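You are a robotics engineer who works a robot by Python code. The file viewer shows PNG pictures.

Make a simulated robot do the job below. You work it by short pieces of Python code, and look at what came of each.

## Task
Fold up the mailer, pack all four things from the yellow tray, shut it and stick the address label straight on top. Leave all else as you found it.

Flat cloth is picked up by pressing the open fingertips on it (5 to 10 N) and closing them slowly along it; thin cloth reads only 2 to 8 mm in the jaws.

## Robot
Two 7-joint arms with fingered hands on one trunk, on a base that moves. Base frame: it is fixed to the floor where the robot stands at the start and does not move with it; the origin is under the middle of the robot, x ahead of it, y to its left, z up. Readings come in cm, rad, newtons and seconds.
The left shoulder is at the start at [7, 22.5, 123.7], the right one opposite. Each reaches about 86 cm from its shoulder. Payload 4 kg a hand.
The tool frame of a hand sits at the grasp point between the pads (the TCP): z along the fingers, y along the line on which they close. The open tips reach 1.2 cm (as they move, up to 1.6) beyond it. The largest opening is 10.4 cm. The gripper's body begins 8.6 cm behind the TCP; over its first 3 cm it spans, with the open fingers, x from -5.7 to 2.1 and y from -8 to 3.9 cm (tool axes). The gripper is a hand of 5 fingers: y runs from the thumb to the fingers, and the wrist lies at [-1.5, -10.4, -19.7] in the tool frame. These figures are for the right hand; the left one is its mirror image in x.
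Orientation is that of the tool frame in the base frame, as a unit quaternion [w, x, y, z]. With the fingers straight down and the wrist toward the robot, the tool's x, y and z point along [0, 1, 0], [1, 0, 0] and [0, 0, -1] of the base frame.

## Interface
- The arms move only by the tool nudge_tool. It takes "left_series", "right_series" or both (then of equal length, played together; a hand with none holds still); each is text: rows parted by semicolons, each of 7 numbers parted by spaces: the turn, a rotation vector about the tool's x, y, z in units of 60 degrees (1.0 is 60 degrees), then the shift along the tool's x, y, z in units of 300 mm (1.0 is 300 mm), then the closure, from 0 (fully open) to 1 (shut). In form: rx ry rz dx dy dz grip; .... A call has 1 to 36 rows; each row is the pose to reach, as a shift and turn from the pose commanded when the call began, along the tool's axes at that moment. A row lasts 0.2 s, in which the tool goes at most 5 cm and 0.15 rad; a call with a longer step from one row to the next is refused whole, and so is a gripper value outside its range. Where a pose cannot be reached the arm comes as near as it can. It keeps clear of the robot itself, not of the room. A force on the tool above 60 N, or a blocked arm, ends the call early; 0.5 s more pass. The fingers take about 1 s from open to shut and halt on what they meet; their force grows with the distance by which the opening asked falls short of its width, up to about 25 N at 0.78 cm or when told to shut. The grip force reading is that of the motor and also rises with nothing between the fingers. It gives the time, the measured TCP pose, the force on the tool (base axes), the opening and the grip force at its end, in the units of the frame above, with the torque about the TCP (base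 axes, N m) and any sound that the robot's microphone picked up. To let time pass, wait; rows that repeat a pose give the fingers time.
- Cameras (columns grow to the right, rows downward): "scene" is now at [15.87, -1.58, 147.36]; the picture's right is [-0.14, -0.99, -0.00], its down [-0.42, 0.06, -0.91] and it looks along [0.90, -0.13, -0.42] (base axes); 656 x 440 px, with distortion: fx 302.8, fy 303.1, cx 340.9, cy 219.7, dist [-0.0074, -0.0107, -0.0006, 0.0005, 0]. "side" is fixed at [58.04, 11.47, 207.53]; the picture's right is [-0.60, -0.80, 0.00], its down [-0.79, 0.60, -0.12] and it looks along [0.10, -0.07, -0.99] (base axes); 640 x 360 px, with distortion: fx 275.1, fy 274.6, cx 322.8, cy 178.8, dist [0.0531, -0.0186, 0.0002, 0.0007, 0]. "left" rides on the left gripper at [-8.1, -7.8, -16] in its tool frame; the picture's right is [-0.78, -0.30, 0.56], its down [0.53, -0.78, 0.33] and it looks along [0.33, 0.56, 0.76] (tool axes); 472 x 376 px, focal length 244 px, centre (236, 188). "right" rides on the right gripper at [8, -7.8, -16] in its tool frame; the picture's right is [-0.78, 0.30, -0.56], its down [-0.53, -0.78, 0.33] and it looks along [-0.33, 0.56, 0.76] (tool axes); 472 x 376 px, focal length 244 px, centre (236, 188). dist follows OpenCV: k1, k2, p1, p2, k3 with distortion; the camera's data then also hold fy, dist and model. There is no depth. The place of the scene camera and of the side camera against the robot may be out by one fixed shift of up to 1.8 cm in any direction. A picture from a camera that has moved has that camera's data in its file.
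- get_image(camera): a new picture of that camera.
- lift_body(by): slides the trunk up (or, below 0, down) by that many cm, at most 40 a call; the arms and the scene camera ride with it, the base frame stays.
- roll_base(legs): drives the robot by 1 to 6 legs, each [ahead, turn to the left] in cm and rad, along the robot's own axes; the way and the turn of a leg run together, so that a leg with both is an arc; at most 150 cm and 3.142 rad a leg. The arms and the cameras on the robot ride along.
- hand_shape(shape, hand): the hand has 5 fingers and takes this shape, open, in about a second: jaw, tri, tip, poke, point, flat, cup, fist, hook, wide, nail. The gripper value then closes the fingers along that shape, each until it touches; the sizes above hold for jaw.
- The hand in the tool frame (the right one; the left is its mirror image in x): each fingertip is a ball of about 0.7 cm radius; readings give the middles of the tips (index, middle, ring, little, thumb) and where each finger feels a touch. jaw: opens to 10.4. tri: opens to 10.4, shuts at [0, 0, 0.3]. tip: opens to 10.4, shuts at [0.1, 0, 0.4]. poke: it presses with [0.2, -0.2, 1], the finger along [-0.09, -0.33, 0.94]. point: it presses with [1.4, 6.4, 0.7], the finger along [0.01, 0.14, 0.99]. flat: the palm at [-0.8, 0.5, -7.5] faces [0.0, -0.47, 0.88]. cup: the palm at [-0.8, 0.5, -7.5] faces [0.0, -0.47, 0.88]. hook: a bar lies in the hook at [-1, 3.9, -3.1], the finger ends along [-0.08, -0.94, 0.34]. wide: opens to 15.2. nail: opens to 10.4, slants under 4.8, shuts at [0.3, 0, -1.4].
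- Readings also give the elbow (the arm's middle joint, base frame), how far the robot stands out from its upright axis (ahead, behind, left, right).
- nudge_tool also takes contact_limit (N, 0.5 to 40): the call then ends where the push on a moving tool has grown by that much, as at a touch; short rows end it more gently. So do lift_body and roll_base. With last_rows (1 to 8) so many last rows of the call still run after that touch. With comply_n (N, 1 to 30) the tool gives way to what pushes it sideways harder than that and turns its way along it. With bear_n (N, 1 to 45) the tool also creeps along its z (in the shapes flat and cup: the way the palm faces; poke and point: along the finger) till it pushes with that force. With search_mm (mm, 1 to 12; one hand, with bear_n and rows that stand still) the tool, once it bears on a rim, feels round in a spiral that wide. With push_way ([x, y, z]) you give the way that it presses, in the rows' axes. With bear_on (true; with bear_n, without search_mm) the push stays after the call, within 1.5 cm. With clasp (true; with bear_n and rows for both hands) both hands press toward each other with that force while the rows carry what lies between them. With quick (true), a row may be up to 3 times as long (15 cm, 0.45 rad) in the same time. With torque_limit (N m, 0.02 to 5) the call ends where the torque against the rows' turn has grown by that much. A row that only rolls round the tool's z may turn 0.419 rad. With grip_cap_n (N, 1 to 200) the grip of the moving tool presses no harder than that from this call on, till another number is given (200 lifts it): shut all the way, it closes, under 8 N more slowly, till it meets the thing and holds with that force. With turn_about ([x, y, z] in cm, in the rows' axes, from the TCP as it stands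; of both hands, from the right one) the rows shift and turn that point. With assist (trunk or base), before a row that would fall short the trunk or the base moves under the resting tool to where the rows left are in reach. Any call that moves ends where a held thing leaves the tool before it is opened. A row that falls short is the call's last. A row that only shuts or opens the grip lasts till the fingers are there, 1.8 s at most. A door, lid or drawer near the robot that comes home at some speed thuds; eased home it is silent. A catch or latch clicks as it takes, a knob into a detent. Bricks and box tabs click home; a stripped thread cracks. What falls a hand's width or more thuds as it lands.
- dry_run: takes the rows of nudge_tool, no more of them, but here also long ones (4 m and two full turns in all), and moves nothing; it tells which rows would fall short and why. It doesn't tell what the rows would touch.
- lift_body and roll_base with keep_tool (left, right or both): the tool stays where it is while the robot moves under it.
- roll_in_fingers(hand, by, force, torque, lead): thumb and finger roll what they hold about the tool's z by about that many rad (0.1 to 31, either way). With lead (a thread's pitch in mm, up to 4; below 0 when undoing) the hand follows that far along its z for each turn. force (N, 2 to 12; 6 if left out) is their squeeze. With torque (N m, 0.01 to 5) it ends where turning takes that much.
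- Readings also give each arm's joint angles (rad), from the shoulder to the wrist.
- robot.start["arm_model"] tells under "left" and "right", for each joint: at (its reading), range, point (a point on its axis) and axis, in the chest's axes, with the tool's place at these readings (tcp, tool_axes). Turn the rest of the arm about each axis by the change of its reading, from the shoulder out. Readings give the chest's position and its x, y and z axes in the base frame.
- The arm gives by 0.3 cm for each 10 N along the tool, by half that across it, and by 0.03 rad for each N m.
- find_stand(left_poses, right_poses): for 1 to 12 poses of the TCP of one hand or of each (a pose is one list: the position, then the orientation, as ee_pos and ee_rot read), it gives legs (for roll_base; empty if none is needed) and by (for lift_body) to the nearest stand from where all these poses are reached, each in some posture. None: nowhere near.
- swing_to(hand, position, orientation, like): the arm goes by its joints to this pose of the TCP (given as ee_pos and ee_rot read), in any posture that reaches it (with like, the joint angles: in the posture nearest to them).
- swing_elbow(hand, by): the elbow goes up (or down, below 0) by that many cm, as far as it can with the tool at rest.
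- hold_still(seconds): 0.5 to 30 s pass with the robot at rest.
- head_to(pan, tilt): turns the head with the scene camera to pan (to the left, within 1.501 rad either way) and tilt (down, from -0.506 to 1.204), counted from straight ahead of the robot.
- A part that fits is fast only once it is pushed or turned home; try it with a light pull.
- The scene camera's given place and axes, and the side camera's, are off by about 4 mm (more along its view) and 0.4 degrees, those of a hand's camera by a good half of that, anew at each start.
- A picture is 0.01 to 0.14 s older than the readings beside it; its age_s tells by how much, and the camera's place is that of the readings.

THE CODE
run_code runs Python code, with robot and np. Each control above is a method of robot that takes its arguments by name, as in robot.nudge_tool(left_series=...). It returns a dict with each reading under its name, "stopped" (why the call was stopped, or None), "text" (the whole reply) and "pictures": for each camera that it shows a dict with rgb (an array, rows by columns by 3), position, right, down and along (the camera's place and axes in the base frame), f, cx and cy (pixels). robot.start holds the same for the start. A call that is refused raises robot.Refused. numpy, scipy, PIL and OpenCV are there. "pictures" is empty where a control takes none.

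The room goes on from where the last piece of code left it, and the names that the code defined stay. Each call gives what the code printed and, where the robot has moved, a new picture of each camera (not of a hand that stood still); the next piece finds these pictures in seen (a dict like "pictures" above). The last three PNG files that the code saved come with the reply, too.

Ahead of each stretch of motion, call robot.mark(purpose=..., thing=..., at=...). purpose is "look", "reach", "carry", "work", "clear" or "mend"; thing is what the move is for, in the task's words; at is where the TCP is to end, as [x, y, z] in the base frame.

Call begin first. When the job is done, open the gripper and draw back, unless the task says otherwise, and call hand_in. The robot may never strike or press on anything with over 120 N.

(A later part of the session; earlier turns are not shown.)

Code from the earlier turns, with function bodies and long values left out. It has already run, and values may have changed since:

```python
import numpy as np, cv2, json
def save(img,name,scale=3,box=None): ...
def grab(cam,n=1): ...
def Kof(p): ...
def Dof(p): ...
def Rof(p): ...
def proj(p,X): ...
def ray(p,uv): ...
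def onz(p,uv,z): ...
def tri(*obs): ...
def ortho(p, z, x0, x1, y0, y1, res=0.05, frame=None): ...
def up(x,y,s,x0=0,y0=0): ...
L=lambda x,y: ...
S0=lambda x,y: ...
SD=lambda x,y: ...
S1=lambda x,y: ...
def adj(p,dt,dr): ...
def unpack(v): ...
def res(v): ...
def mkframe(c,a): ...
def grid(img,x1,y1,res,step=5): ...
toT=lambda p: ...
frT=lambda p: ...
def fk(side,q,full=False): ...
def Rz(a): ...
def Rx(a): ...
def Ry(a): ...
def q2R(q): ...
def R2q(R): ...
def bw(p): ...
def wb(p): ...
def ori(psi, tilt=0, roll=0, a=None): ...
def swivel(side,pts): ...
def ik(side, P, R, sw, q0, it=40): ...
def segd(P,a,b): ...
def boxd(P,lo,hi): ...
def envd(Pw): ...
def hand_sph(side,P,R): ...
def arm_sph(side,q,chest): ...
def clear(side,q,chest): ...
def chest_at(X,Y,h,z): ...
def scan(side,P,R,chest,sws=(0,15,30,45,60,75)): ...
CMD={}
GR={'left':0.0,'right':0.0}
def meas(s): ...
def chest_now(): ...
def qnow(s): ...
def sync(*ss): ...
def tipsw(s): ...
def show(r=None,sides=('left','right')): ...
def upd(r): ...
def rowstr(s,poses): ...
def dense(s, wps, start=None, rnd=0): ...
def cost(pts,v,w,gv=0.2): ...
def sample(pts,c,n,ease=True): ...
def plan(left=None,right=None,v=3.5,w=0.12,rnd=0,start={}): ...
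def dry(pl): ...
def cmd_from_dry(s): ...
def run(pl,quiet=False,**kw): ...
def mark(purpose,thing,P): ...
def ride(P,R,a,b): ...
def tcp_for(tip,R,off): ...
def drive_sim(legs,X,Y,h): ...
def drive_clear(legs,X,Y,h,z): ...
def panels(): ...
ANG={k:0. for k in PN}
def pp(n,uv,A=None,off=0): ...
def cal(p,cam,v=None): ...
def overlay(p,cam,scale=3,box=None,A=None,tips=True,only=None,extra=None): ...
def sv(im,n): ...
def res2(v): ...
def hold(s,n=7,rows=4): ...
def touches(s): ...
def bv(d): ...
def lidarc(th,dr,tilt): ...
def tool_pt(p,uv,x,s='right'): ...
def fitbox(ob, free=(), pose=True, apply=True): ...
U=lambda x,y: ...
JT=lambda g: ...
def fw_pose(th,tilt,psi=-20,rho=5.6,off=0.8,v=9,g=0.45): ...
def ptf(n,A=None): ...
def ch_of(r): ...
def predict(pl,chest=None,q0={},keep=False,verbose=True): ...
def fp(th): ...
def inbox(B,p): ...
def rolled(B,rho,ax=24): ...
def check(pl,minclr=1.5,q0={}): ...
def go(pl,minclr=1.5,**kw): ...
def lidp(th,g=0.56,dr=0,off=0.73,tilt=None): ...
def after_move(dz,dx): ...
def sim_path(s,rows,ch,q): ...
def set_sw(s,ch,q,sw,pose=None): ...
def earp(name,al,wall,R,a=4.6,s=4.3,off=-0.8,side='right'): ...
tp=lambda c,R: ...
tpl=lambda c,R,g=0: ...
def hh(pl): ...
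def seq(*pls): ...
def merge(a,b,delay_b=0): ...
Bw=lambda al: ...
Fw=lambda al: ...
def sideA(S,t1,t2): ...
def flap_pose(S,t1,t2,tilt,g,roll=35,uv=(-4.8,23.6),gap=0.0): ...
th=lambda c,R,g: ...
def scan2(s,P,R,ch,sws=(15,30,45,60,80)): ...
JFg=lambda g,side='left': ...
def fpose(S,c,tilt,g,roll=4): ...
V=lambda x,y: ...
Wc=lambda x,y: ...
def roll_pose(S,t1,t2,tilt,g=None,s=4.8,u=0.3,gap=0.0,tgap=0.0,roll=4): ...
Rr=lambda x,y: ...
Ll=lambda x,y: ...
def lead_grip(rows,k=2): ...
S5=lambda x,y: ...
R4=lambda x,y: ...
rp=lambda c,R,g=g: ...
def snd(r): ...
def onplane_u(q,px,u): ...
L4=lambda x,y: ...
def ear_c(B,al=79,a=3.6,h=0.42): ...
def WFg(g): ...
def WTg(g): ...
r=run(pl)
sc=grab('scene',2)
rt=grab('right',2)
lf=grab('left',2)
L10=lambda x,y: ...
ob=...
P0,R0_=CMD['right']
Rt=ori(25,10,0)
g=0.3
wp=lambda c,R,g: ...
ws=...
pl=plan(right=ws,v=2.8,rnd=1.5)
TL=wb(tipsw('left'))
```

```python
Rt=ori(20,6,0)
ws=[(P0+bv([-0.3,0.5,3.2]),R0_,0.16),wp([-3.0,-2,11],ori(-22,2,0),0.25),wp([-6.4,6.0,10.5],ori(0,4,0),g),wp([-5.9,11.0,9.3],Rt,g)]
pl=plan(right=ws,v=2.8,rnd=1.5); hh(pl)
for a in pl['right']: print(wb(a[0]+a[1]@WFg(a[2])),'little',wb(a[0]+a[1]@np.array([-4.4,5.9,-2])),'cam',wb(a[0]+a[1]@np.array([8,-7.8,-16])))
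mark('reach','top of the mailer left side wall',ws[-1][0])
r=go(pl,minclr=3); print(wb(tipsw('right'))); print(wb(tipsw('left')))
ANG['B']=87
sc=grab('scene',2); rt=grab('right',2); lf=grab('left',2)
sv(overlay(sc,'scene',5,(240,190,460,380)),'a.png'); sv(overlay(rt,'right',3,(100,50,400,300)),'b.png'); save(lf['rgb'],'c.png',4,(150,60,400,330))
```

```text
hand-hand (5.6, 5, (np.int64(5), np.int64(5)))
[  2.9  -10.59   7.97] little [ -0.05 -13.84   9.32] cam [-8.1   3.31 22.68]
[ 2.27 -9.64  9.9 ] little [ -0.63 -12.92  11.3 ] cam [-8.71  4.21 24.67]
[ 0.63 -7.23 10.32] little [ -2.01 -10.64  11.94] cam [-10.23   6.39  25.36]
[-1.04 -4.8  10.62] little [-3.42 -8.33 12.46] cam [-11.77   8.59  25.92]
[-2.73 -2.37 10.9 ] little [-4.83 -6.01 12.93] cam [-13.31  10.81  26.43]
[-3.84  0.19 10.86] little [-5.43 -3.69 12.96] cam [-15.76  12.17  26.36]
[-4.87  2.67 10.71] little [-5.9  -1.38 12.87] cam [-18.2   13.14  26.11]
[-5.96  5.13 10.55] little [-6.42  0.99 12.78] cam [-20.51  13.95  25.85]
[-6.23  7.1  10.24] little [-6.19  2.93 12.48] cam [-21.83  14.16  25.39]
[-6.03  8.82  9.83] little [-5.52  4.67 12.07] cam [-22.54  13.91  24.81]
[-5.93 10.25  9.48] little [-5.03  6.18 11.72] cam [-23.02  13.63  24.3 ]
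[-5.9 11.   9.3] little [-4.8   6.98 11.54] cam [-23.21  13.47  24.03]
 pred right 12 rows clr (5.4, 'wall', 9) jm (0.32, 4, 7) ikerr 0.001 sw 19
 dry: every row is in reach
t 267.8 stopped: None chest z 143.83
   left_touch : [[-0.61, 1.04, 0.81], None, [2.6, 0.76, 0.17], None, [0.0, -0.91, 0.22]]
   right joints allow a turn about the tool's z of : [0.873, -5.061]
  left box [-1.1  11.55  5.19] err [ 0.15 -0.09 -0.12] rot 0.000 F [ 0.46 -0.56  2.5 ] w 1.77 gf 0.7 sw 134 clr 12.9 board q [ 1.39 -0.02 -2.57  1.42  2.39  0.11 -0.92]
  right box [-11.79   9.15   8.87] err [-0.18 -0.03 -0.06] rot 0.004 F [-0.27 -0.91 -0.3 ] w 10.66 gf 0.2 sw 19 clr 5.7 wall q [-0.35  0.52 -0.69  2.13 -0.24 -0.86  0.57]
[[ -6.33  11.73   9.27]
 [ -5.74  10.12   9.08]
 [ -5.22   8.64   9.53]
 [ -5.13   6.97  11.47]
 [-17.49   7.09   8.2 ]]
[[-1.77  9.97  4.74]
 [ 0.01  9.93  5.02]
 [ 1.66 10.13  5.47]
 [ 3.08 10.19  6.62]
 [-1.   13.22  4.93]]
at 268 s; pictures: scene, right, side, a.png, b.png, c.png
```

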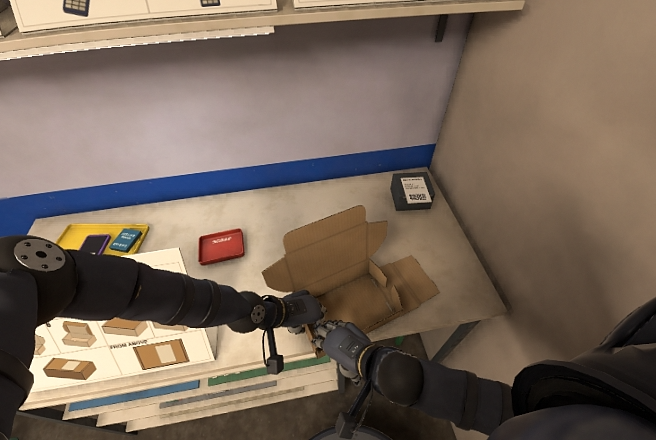

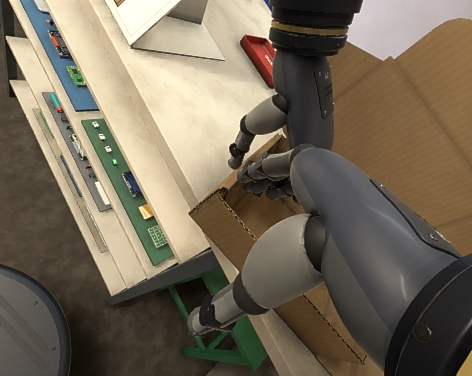

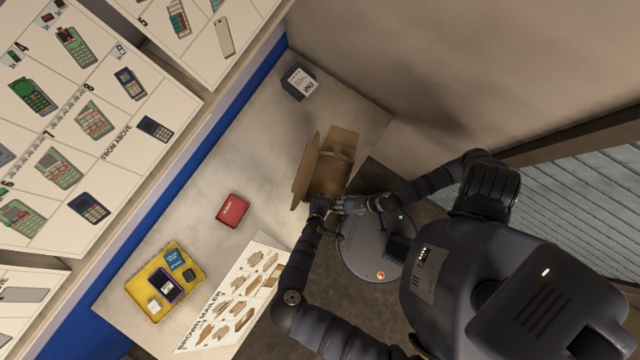

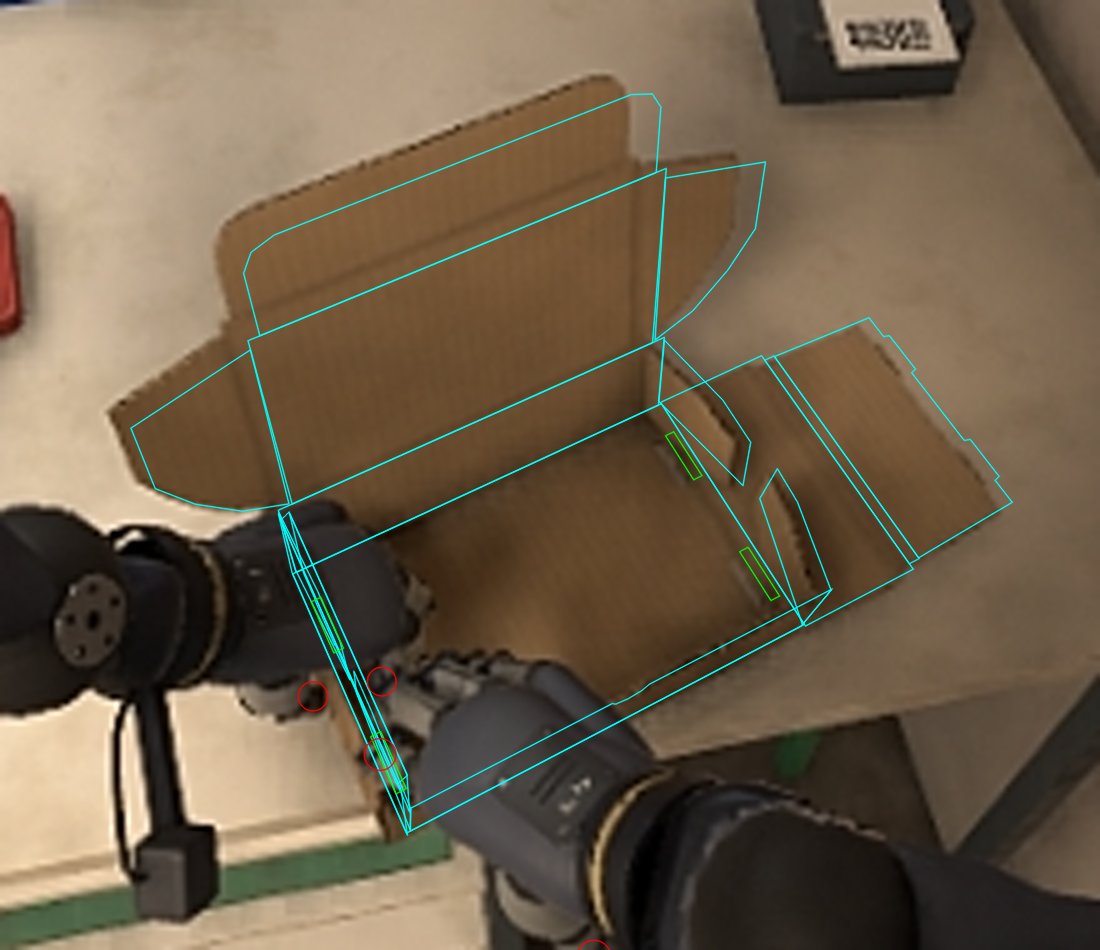

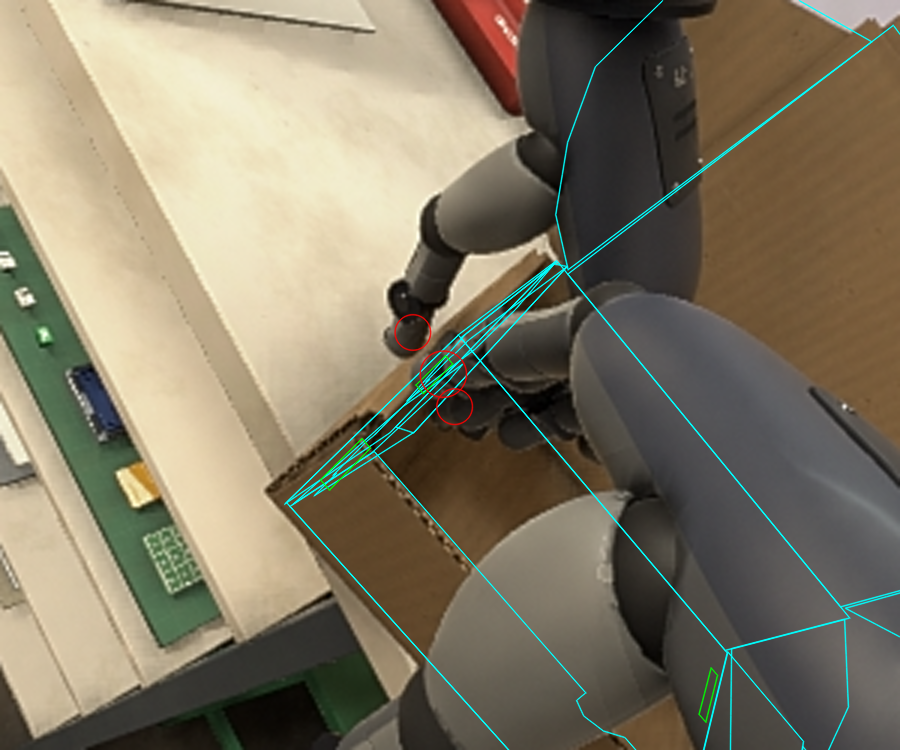

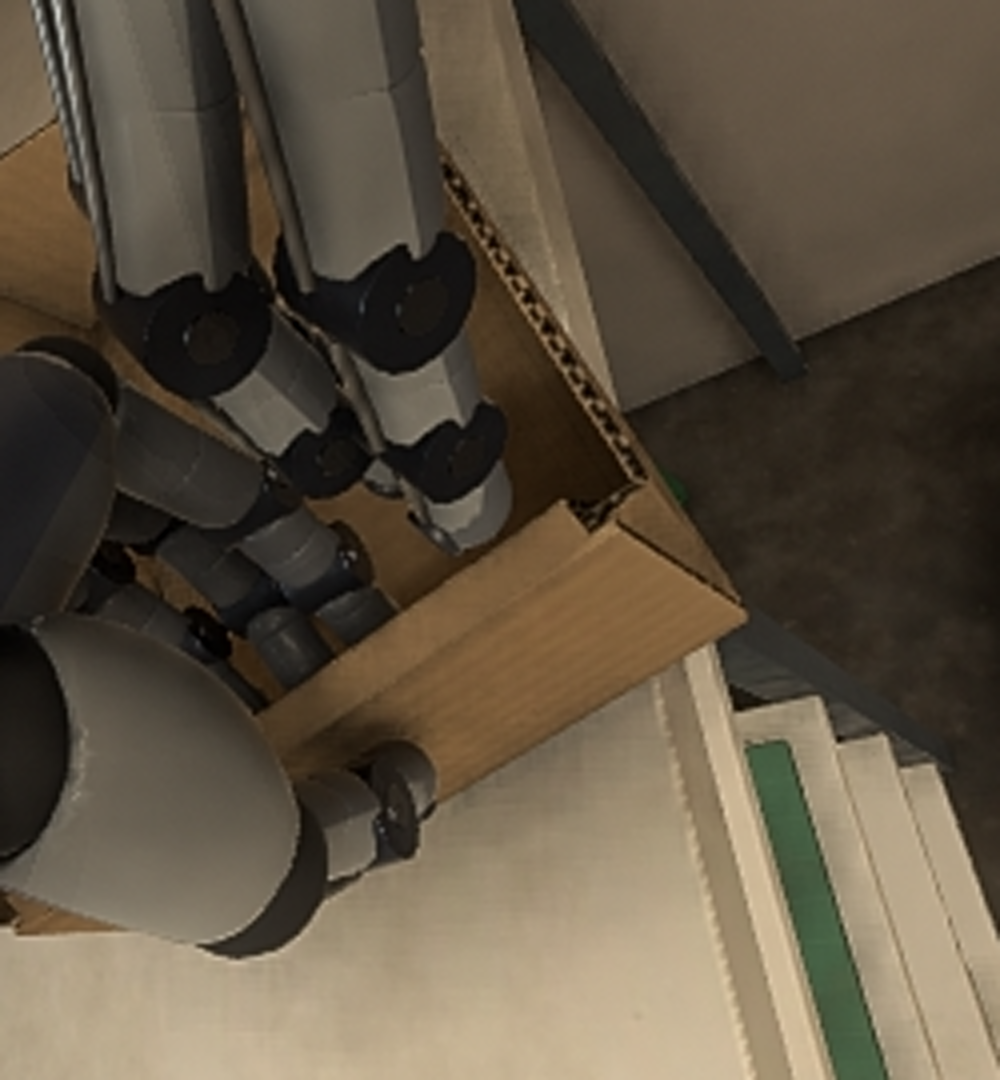

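```python
CMD['left']=cmd_from_dry('left')
mark('work','mailer left inner wall',CMD['left'][0])
r=run({'left':[(CMD['left'][0],CMD['left'][1],1.0)]*3},grip_cap_n=14); snd(r); print(touches('left')); print(wb(tipsw('left')))
sc=grab('scene',1); rt=grab('right',1); lf=grab('left',1)
sv(overlay(sc,'scene',5,(240,190,460,380)),'a.png'); sv(overlay(rt,'right',6,(160,120,310,250)),'b.png'); save(lf['rgb'],'c.png',4,(150,60,400,330))
```

```text
t 269.1 stopped: None chest z 143.82
   left_mean force : [0.41, -0.37, 0.82]
   left_touch : [[-0.65, 0.85, 0.38], [1.08, 0.66, 0.29], [2.71, 0.62, 0.01], None, [-0.01, -0.27, 0.09]]
   right_mean force : [-0.22, -0.08, -0.58]
   left joints allow a turn about the tool's z of : [1.745, 0.0]
  left box [-1.11 11.61  5.27] err [ 0.19  0.03 -0.02] rot 0.000 F [-1.09 -0.34 -0.9 ] w 1.29 gf 14.4 sw 134 clr 12.8 board q [ 1.39 -0.02 -2.57  1.42  2.38  0.11 -0.92]
  right box [-11.78   9.13   8.86] err [-0.17 -0.05 -0.07] rot 0.007 F [ 0.09 -0.92  0.4 ] w 10.66 gf 0.2 sw 19 clr 5.7 wall q [-0.35  0.52 -0.69  2.13 -0.23 -0.86  0.57]
   sound: []
[([-0.65, 0.85, 0.38], [-1.75, 10.78, 4.84]), ([1.08, 0.66, 0.29], [-0.03, 10.93, 5.05]), ([2.71, 0.62, 0.01], [1.58, 10.93, 5.45]), None, ([-0.01, -0.27, 0.09], [-1.11, 11.88, 5.18])]
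[[-1.77 10.48  4.78]
 [ 0.02 10.37  4.99]
 [ 1.61 10.48  5.38]
 [ 3.11 10.38  6.8 ]
 [-1.2  12.44  5.16]]
at 269 s; pictures: scene, left, side, a.png, b.png, c.png
```

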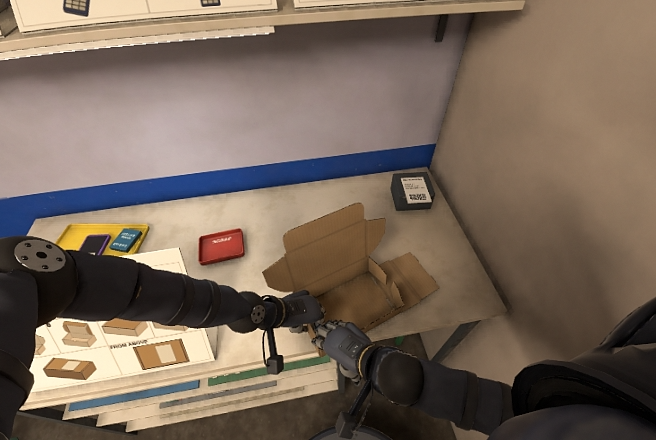

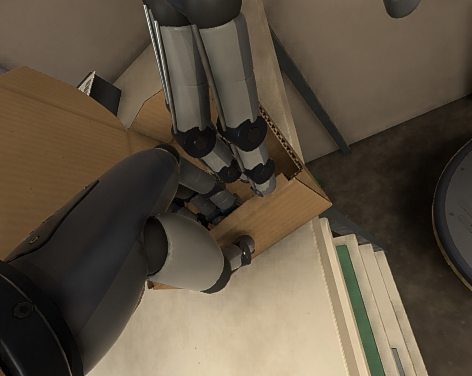

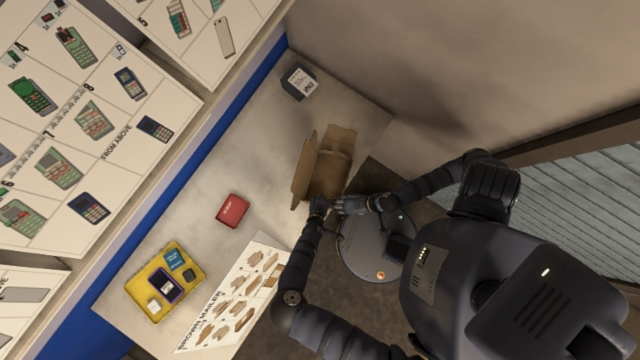

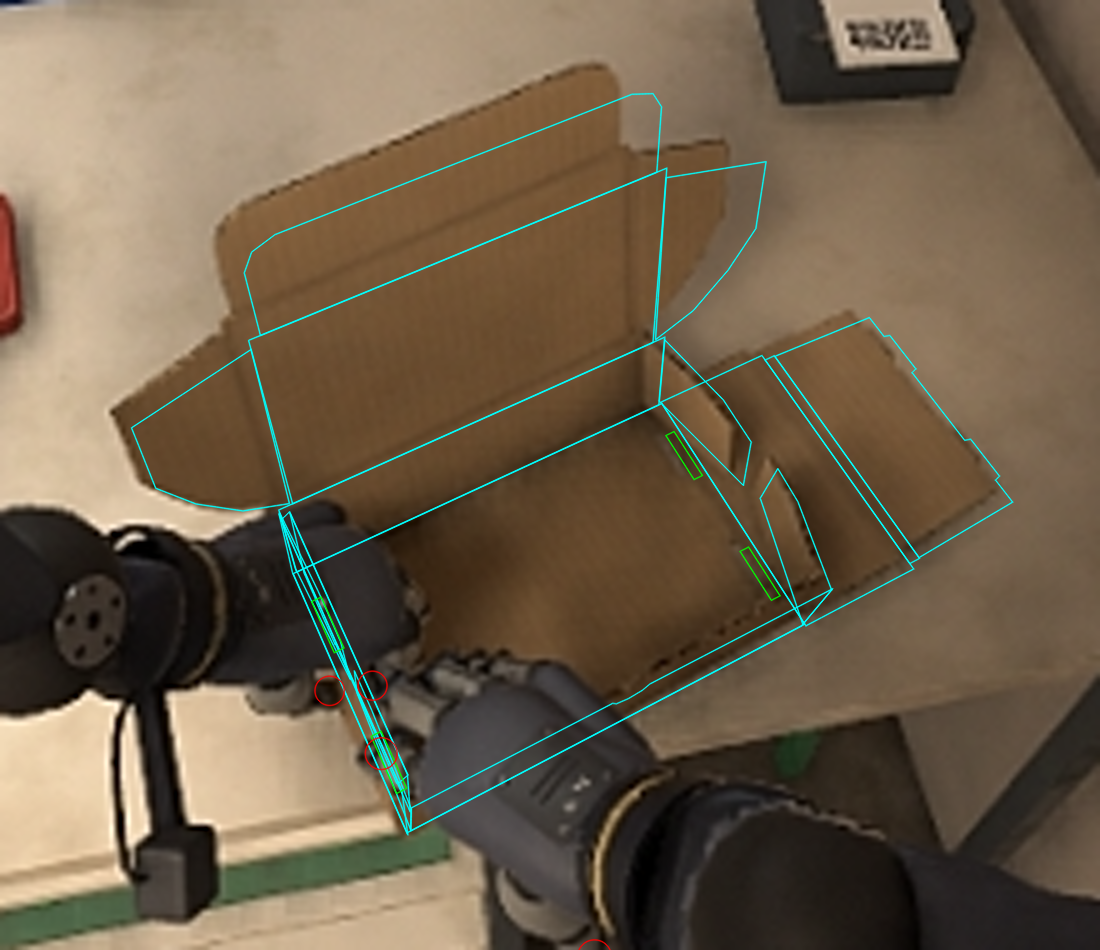

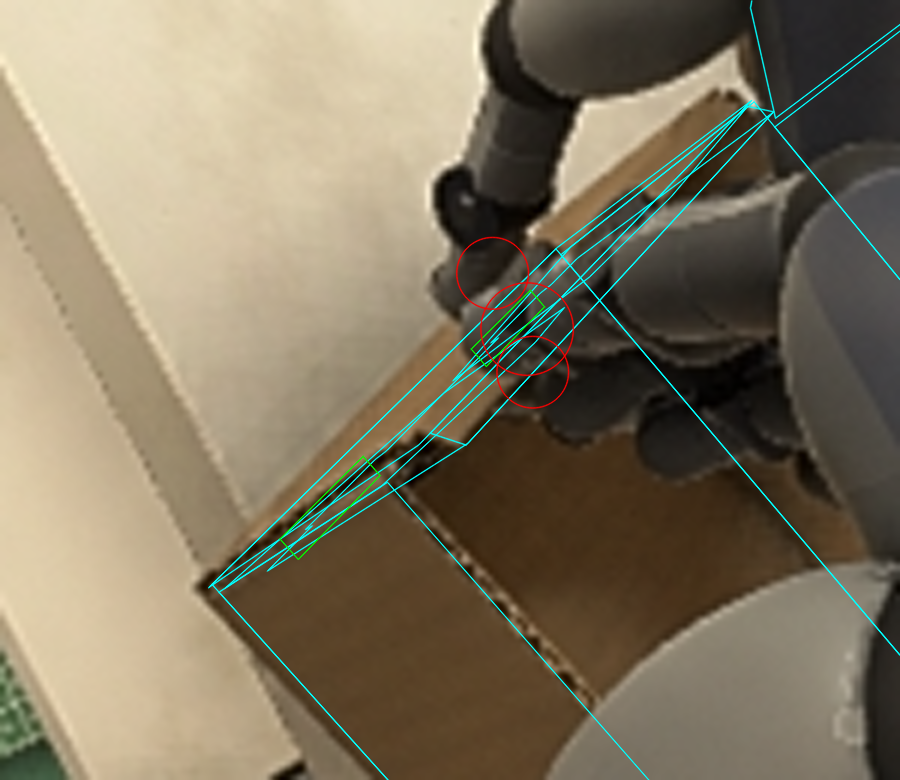

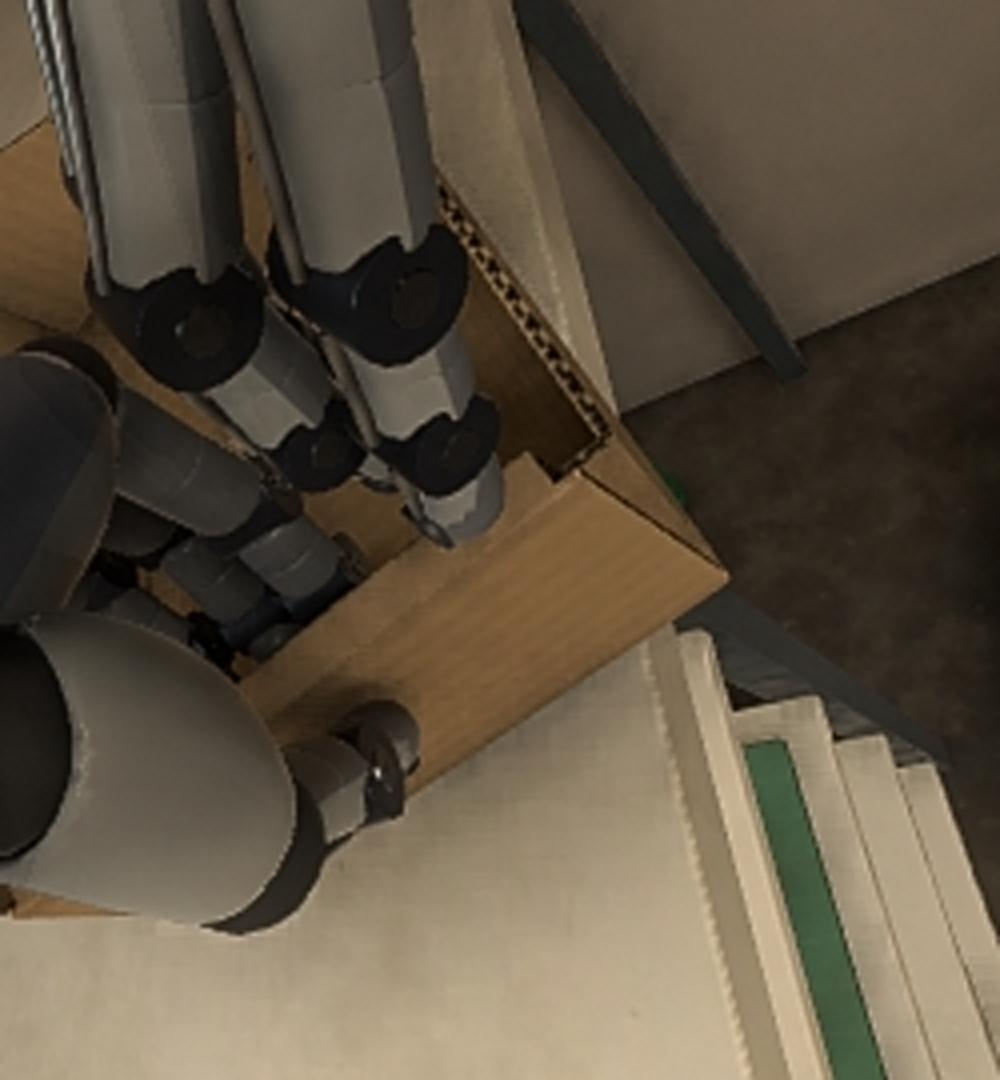

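```python
w=wp([-5.65,11.33,8.3],Rt,0.3)
mark('work','top of the mailer left side wall',w[0]-[0,0,0.7])
r=go(plan(right=[w],v=0.6),quiet=True)
r=hold('right',20,rows=8); snd(r); print(touches('right')); print(wb(tipsw('right'))); print(wb(tipsw('left')))
sc=grab('scene',1); rt=grab('right',1); lf=grab('left',1)
save(rt['rgb'],'b.png',6,(160,120,310,250)); save(lf['rgb'],'c.png',10,(240,150,350,240))
```

```text
pred right 2 rows clr (6.0, 'wall', 0) jm (0.4, 4, 0) ikerr 0.000 sw 18
 dry: every row is in reach
t 271.8 stopped: None chest z 143.76
   left_mean force : [1.41, 3.07, 0.01]
   left_touch : [[-0.61, 0.63, 0.35], [1.1, 0.44, 0.18], [2.65, 0.36, 0.05], None, [0.05, -0.35, 0.12]]
   right_mean force : [-1.91, -4.66, 14.42]
   right_still pressing with : 20
   right_touch : [None, [-0.69, 6.37, 1.14], None, None, None]
   right joints allow a turn about the tool's z of : [0.873, -3.142]
  left box [-1.14 11.69  5.12] err [ 0.16  0.11 -0.17] rot 0.007 F [ 3.17  3.52 -0.5 ] w 1.03 gf 13.8 sw 134 clr 12.9 board q [ 1.38 -0.02 -2.56  1.41  2.38  0.11 -0.92]
  right box [-11.31   9.58   7.33] err [0.12 0.04 1.26] rot 0.000 F [-6.28 -3.8  21.5 ] w 10.7 gf 0.1 sw 16 clr 5.5 wall q [-0.37  0.48 -0.68  2.06 -0.31 -0.75  0.6 ]
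   sound: []
[None, ([-0.69, 6.37, 1.14], [-4.99, 11.12, 7.17]), None, None, None]
[[ -5.86  12.14   8.02]
 [ -5.26  10.61   7.93]
 [ -4.78   9.04   8.28]
 [ -4.78   7.34  10.2 ]
 [-16.97   7.55   6.37]]
[[-1.67 10.62  4.61]
 [-0.19 10.57  5.03]
 [ 1.59 10.66  5.37]
 [ 3.05 10.61  6.64]
 [-1.17 12.5   4.96]]
at 272 s; pictures: scene, right, side, b.png, c.png
```

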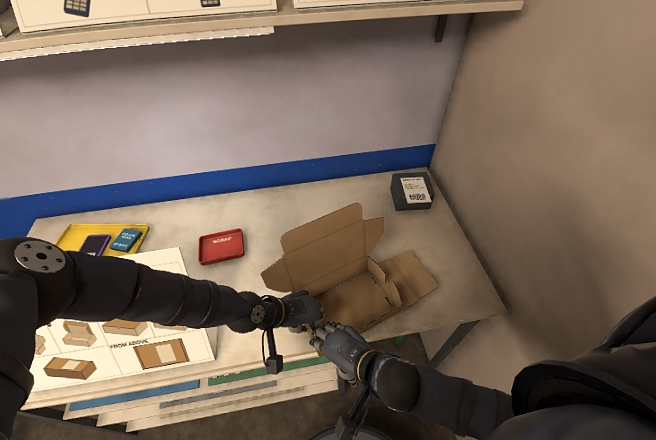

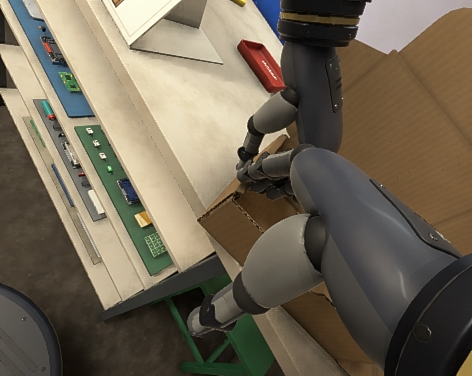

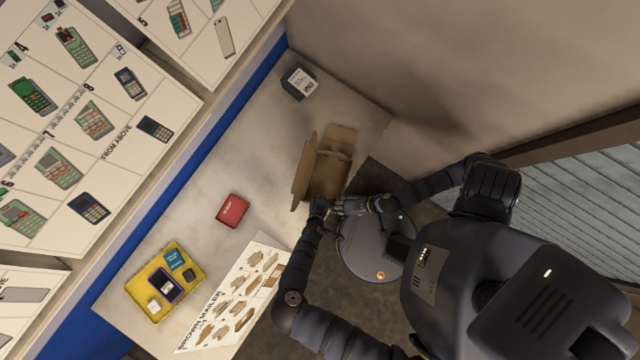

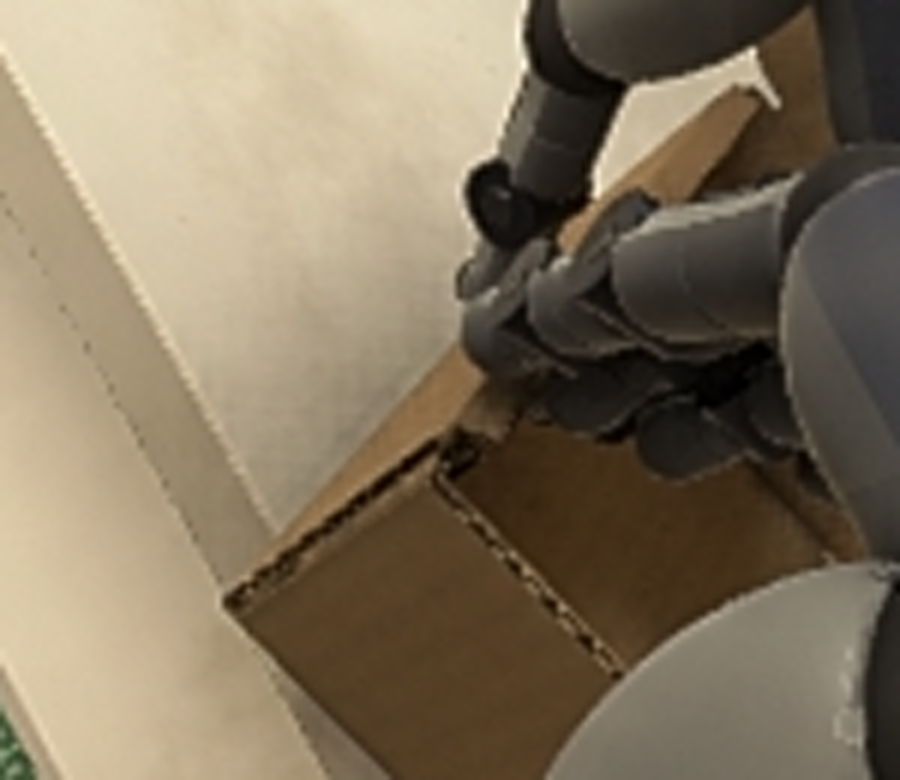

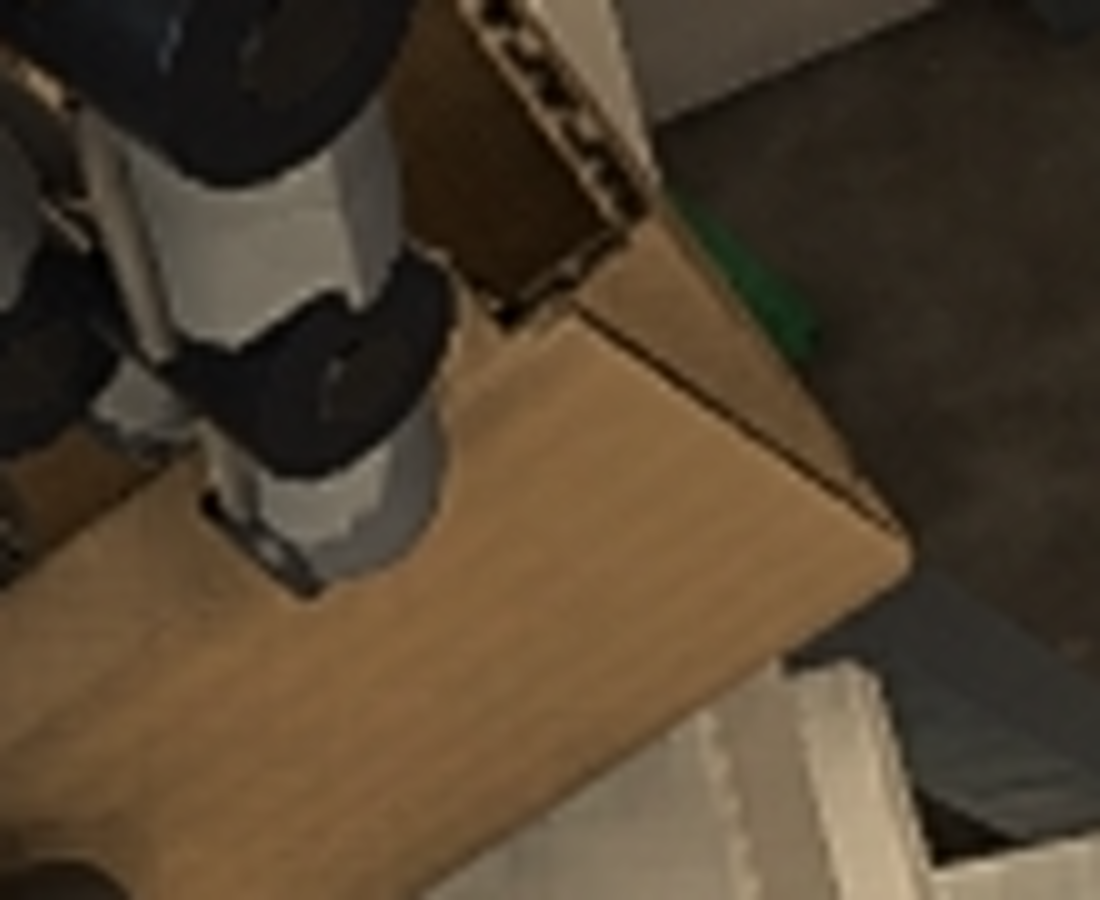

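```python
CMD['right']=(cmd_from_dry('right')[0],Rt)
r=hold('right',34,rows=8); snd(r); print(touches('right')); print(wb(tipsw('right'))); print(wb(tipsw('left')))
sc=grab('scene',1); rt=grab('right',1); lf=grab('left',1)
save(rt['rgb'],'b.png',6,(160,120,310,250)); save(lf['rgb'],'c.png',10,(240,150,350,240))
```

```text
t 273.7 stopped: None chest z 143.84
   left_mean force : [1.72, 5.06, 0.0]
   left_touch : [[-0.61, 0.5, 0.36], [1.04, 0.44, 0.21], [2.81, 0.39, -0.03], None, [0.08, -0.38, 0.23]]
   right_mean force : [-5.81, -9.94, 30.13]
   right_still pressing with : 34
   right_touch : [None, [-0.71, 6.51, 1.01], None, None, None]
   right joints allow a turn about the tool's z of : [0.873, -3.142]
  left box [-1.13 11.81  5.22] err [ 0.17  0.22 -0.07] rot 0.009 F [4.64 3.36 0.4 ] w 0.98 gf 13.8 sw 134 clr 12.7 board q [ 1.38 -0.01 -2.56  1.41  2.38  0.11 -0.92]
  right box [-11.28   9.75   6.98] err [0.12 0.21 2.19] rot 0.000 F [-12.06  -5.64  33.8 ] w 10.68 gf 0.1 sw 15 clr 5.3 wall q [-0.39  0.47 -0.67  2.03 -0.35 -0.68  0.62]
   sound: []
[None, ([-0.71, 6.51, 1.01], [-4.85, 11.35, 7.2]), None, None, None]
[[ -5.87  12.33   7.87]
 [ -5.16  10.77   7.78]
 [ -4.78   9.23   8.14]
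 [ -4.84   7.52  10.04]
 [-16.89   7.71   5.81]]
[[-1.66 10.74  4.71]
 [-0.18 10.69  5.13]
 [ 1.66 10.93  5.41]
 [ 3.05 10.73  6.75]
 [-1.   12.75  5.15]]
at 274 s; pictures: scene, right, side, b.png, c.png
```

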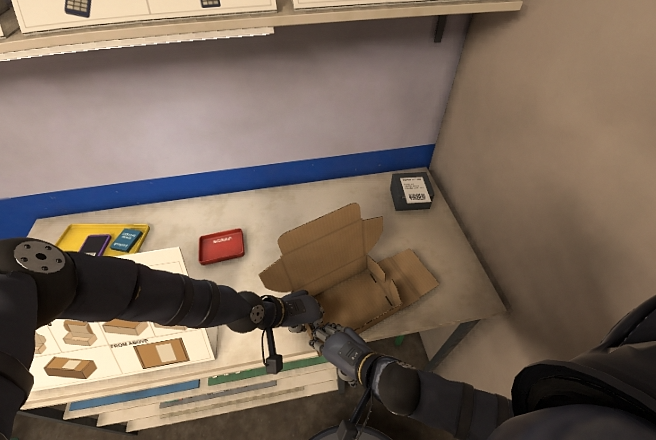

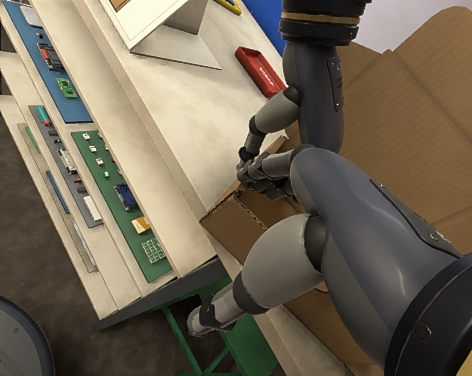

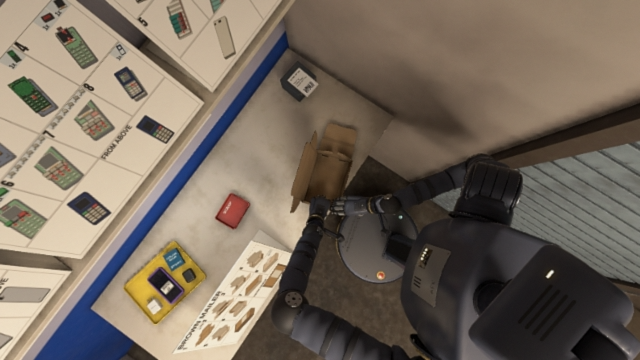

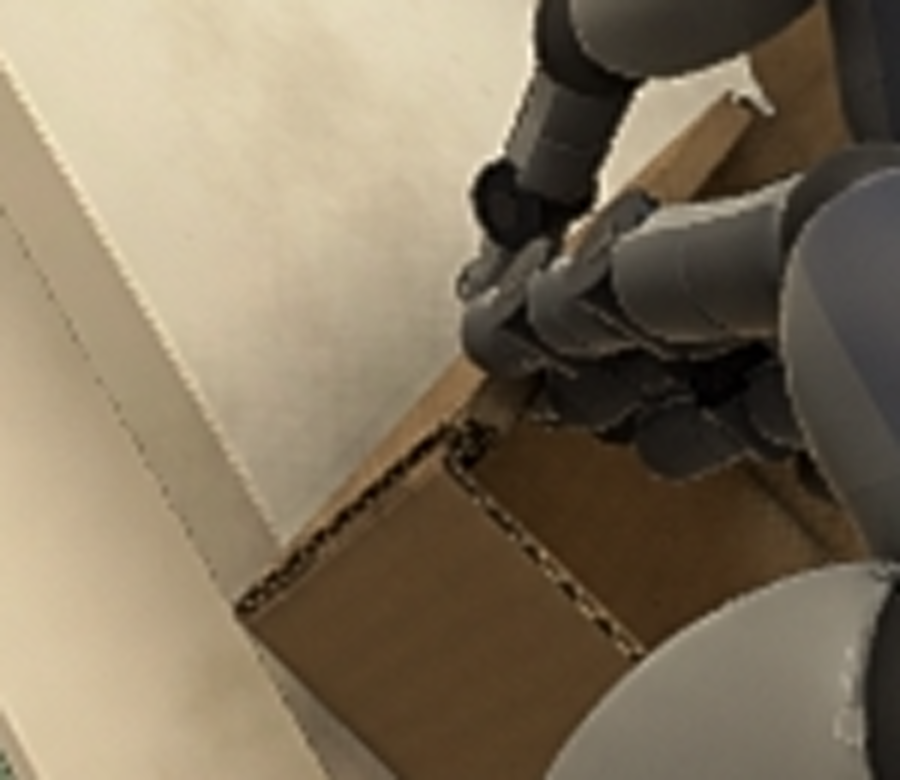

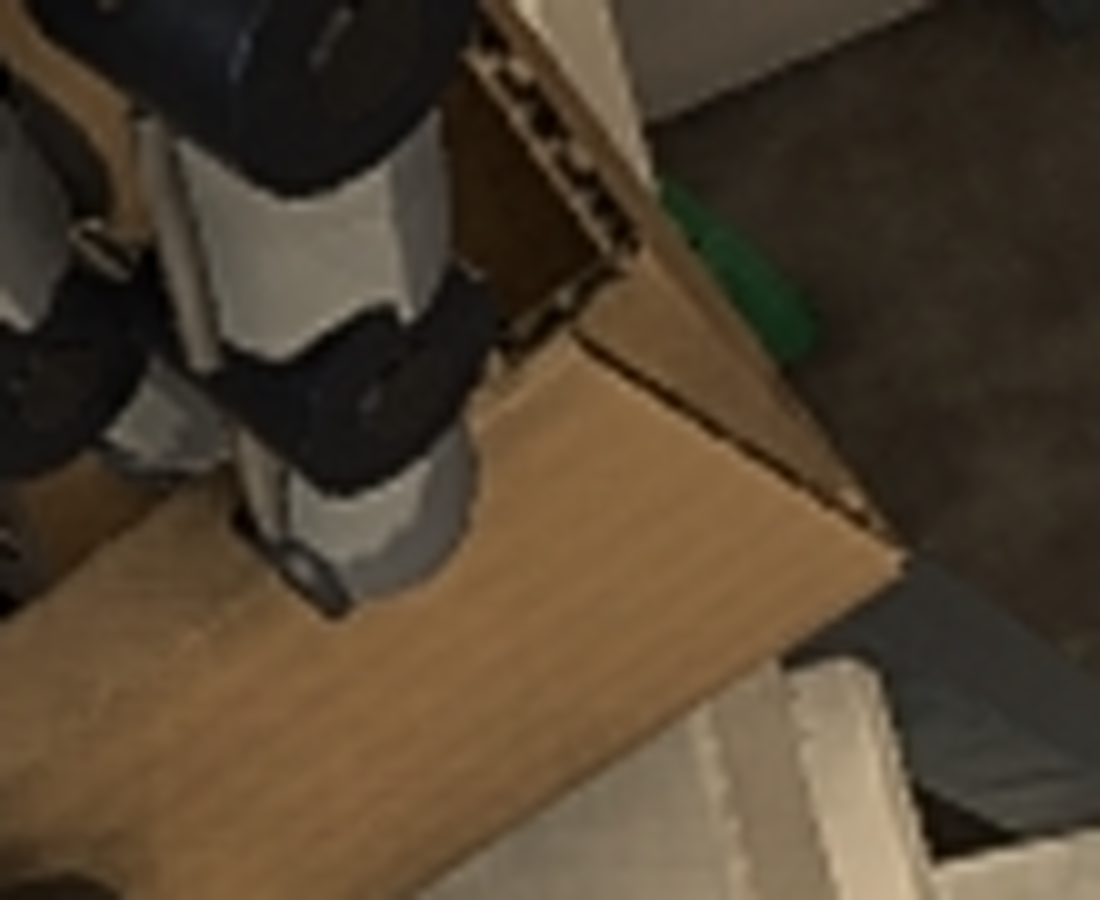

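```python
CMD['right']=(cmd_from_dry('right')[0],Rt); g=0.3
ws=[wp([-5.7,11.2,9.8],Rt,g),wp([-6.2,6.0,10.8],ori(0,4,0),g),wp([-2.5,-2,11.2],ori(-22,2,0),0.2),wp([3.0,-10.5,10.3],ori(-23,-1,2),0.13)]
pl=plan(right=ws,v=2.8,rnd=1.2); hh(pl)
mark('reach','mailer front and back walls',ws[-1][0])
r=go(pl,minclr=3); print(wb(tipsw('left')))
sc=grab('scene',2); rt=grab('right',2); lf=grab('left',1)
save(rt['rgb'],'b.png',4,(0,60,320,376)); save(sc['rgb'],'a.png',5,(240,190,460,380)); save(lf['rgb'],'c.png',10,(260,150,350,240))
```

```text
hand-hand (4.6, 0, (np.int64(9), np.int64(10)))
 pred right 13 rows clr (5.6, 'wall', 3) jm (0.32, 4, 5) ikerr 0.000 sw 27
 dry: every row is in reach
t 276.9 stopped: None chest z 143.8
   left_touch : [[-0.67, 0.72, 0.37], [0.92, 0.5, 0.32], [2.83, 0.28, 0.03], None, [0.02, -0.35, 0.12]]
   right joints allow a turn about the tool's z of : [1.047, -4.363]
  left box [-1.21 11.5   5.25] err [ 0.09 -0.08 -0.04] rot 0.003 F [ 0.07  0.8  -0.2 ] w 0.79 gf 14.3 sw 134 clr 12.9 board q [ 1.39 -0.02 -2.56  1.42  2.38  0.11 -0.92]
  right box [-3.7  -7.47 10.1 ] err [-0.11 -0.05  0.27] rot 0.008 F [-0.26 -0.55 -0.1 ] w 13.24 gf 0.1 sw 28 clr 9.1 wall q [-0.3   0.38 -0.21  2.06 -0.1  -1.18  0.78]
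[[-1.82 10.28  4.85]
 [-0.14 10.5   4.98]
 [ 1.58 10.62  5.42]
 [ 2.86 10.52  6.74]
 [-1.27 12.33  5.03]]
at 277 s; pictures: scene, right, side, b.png, a.png, c.png
```

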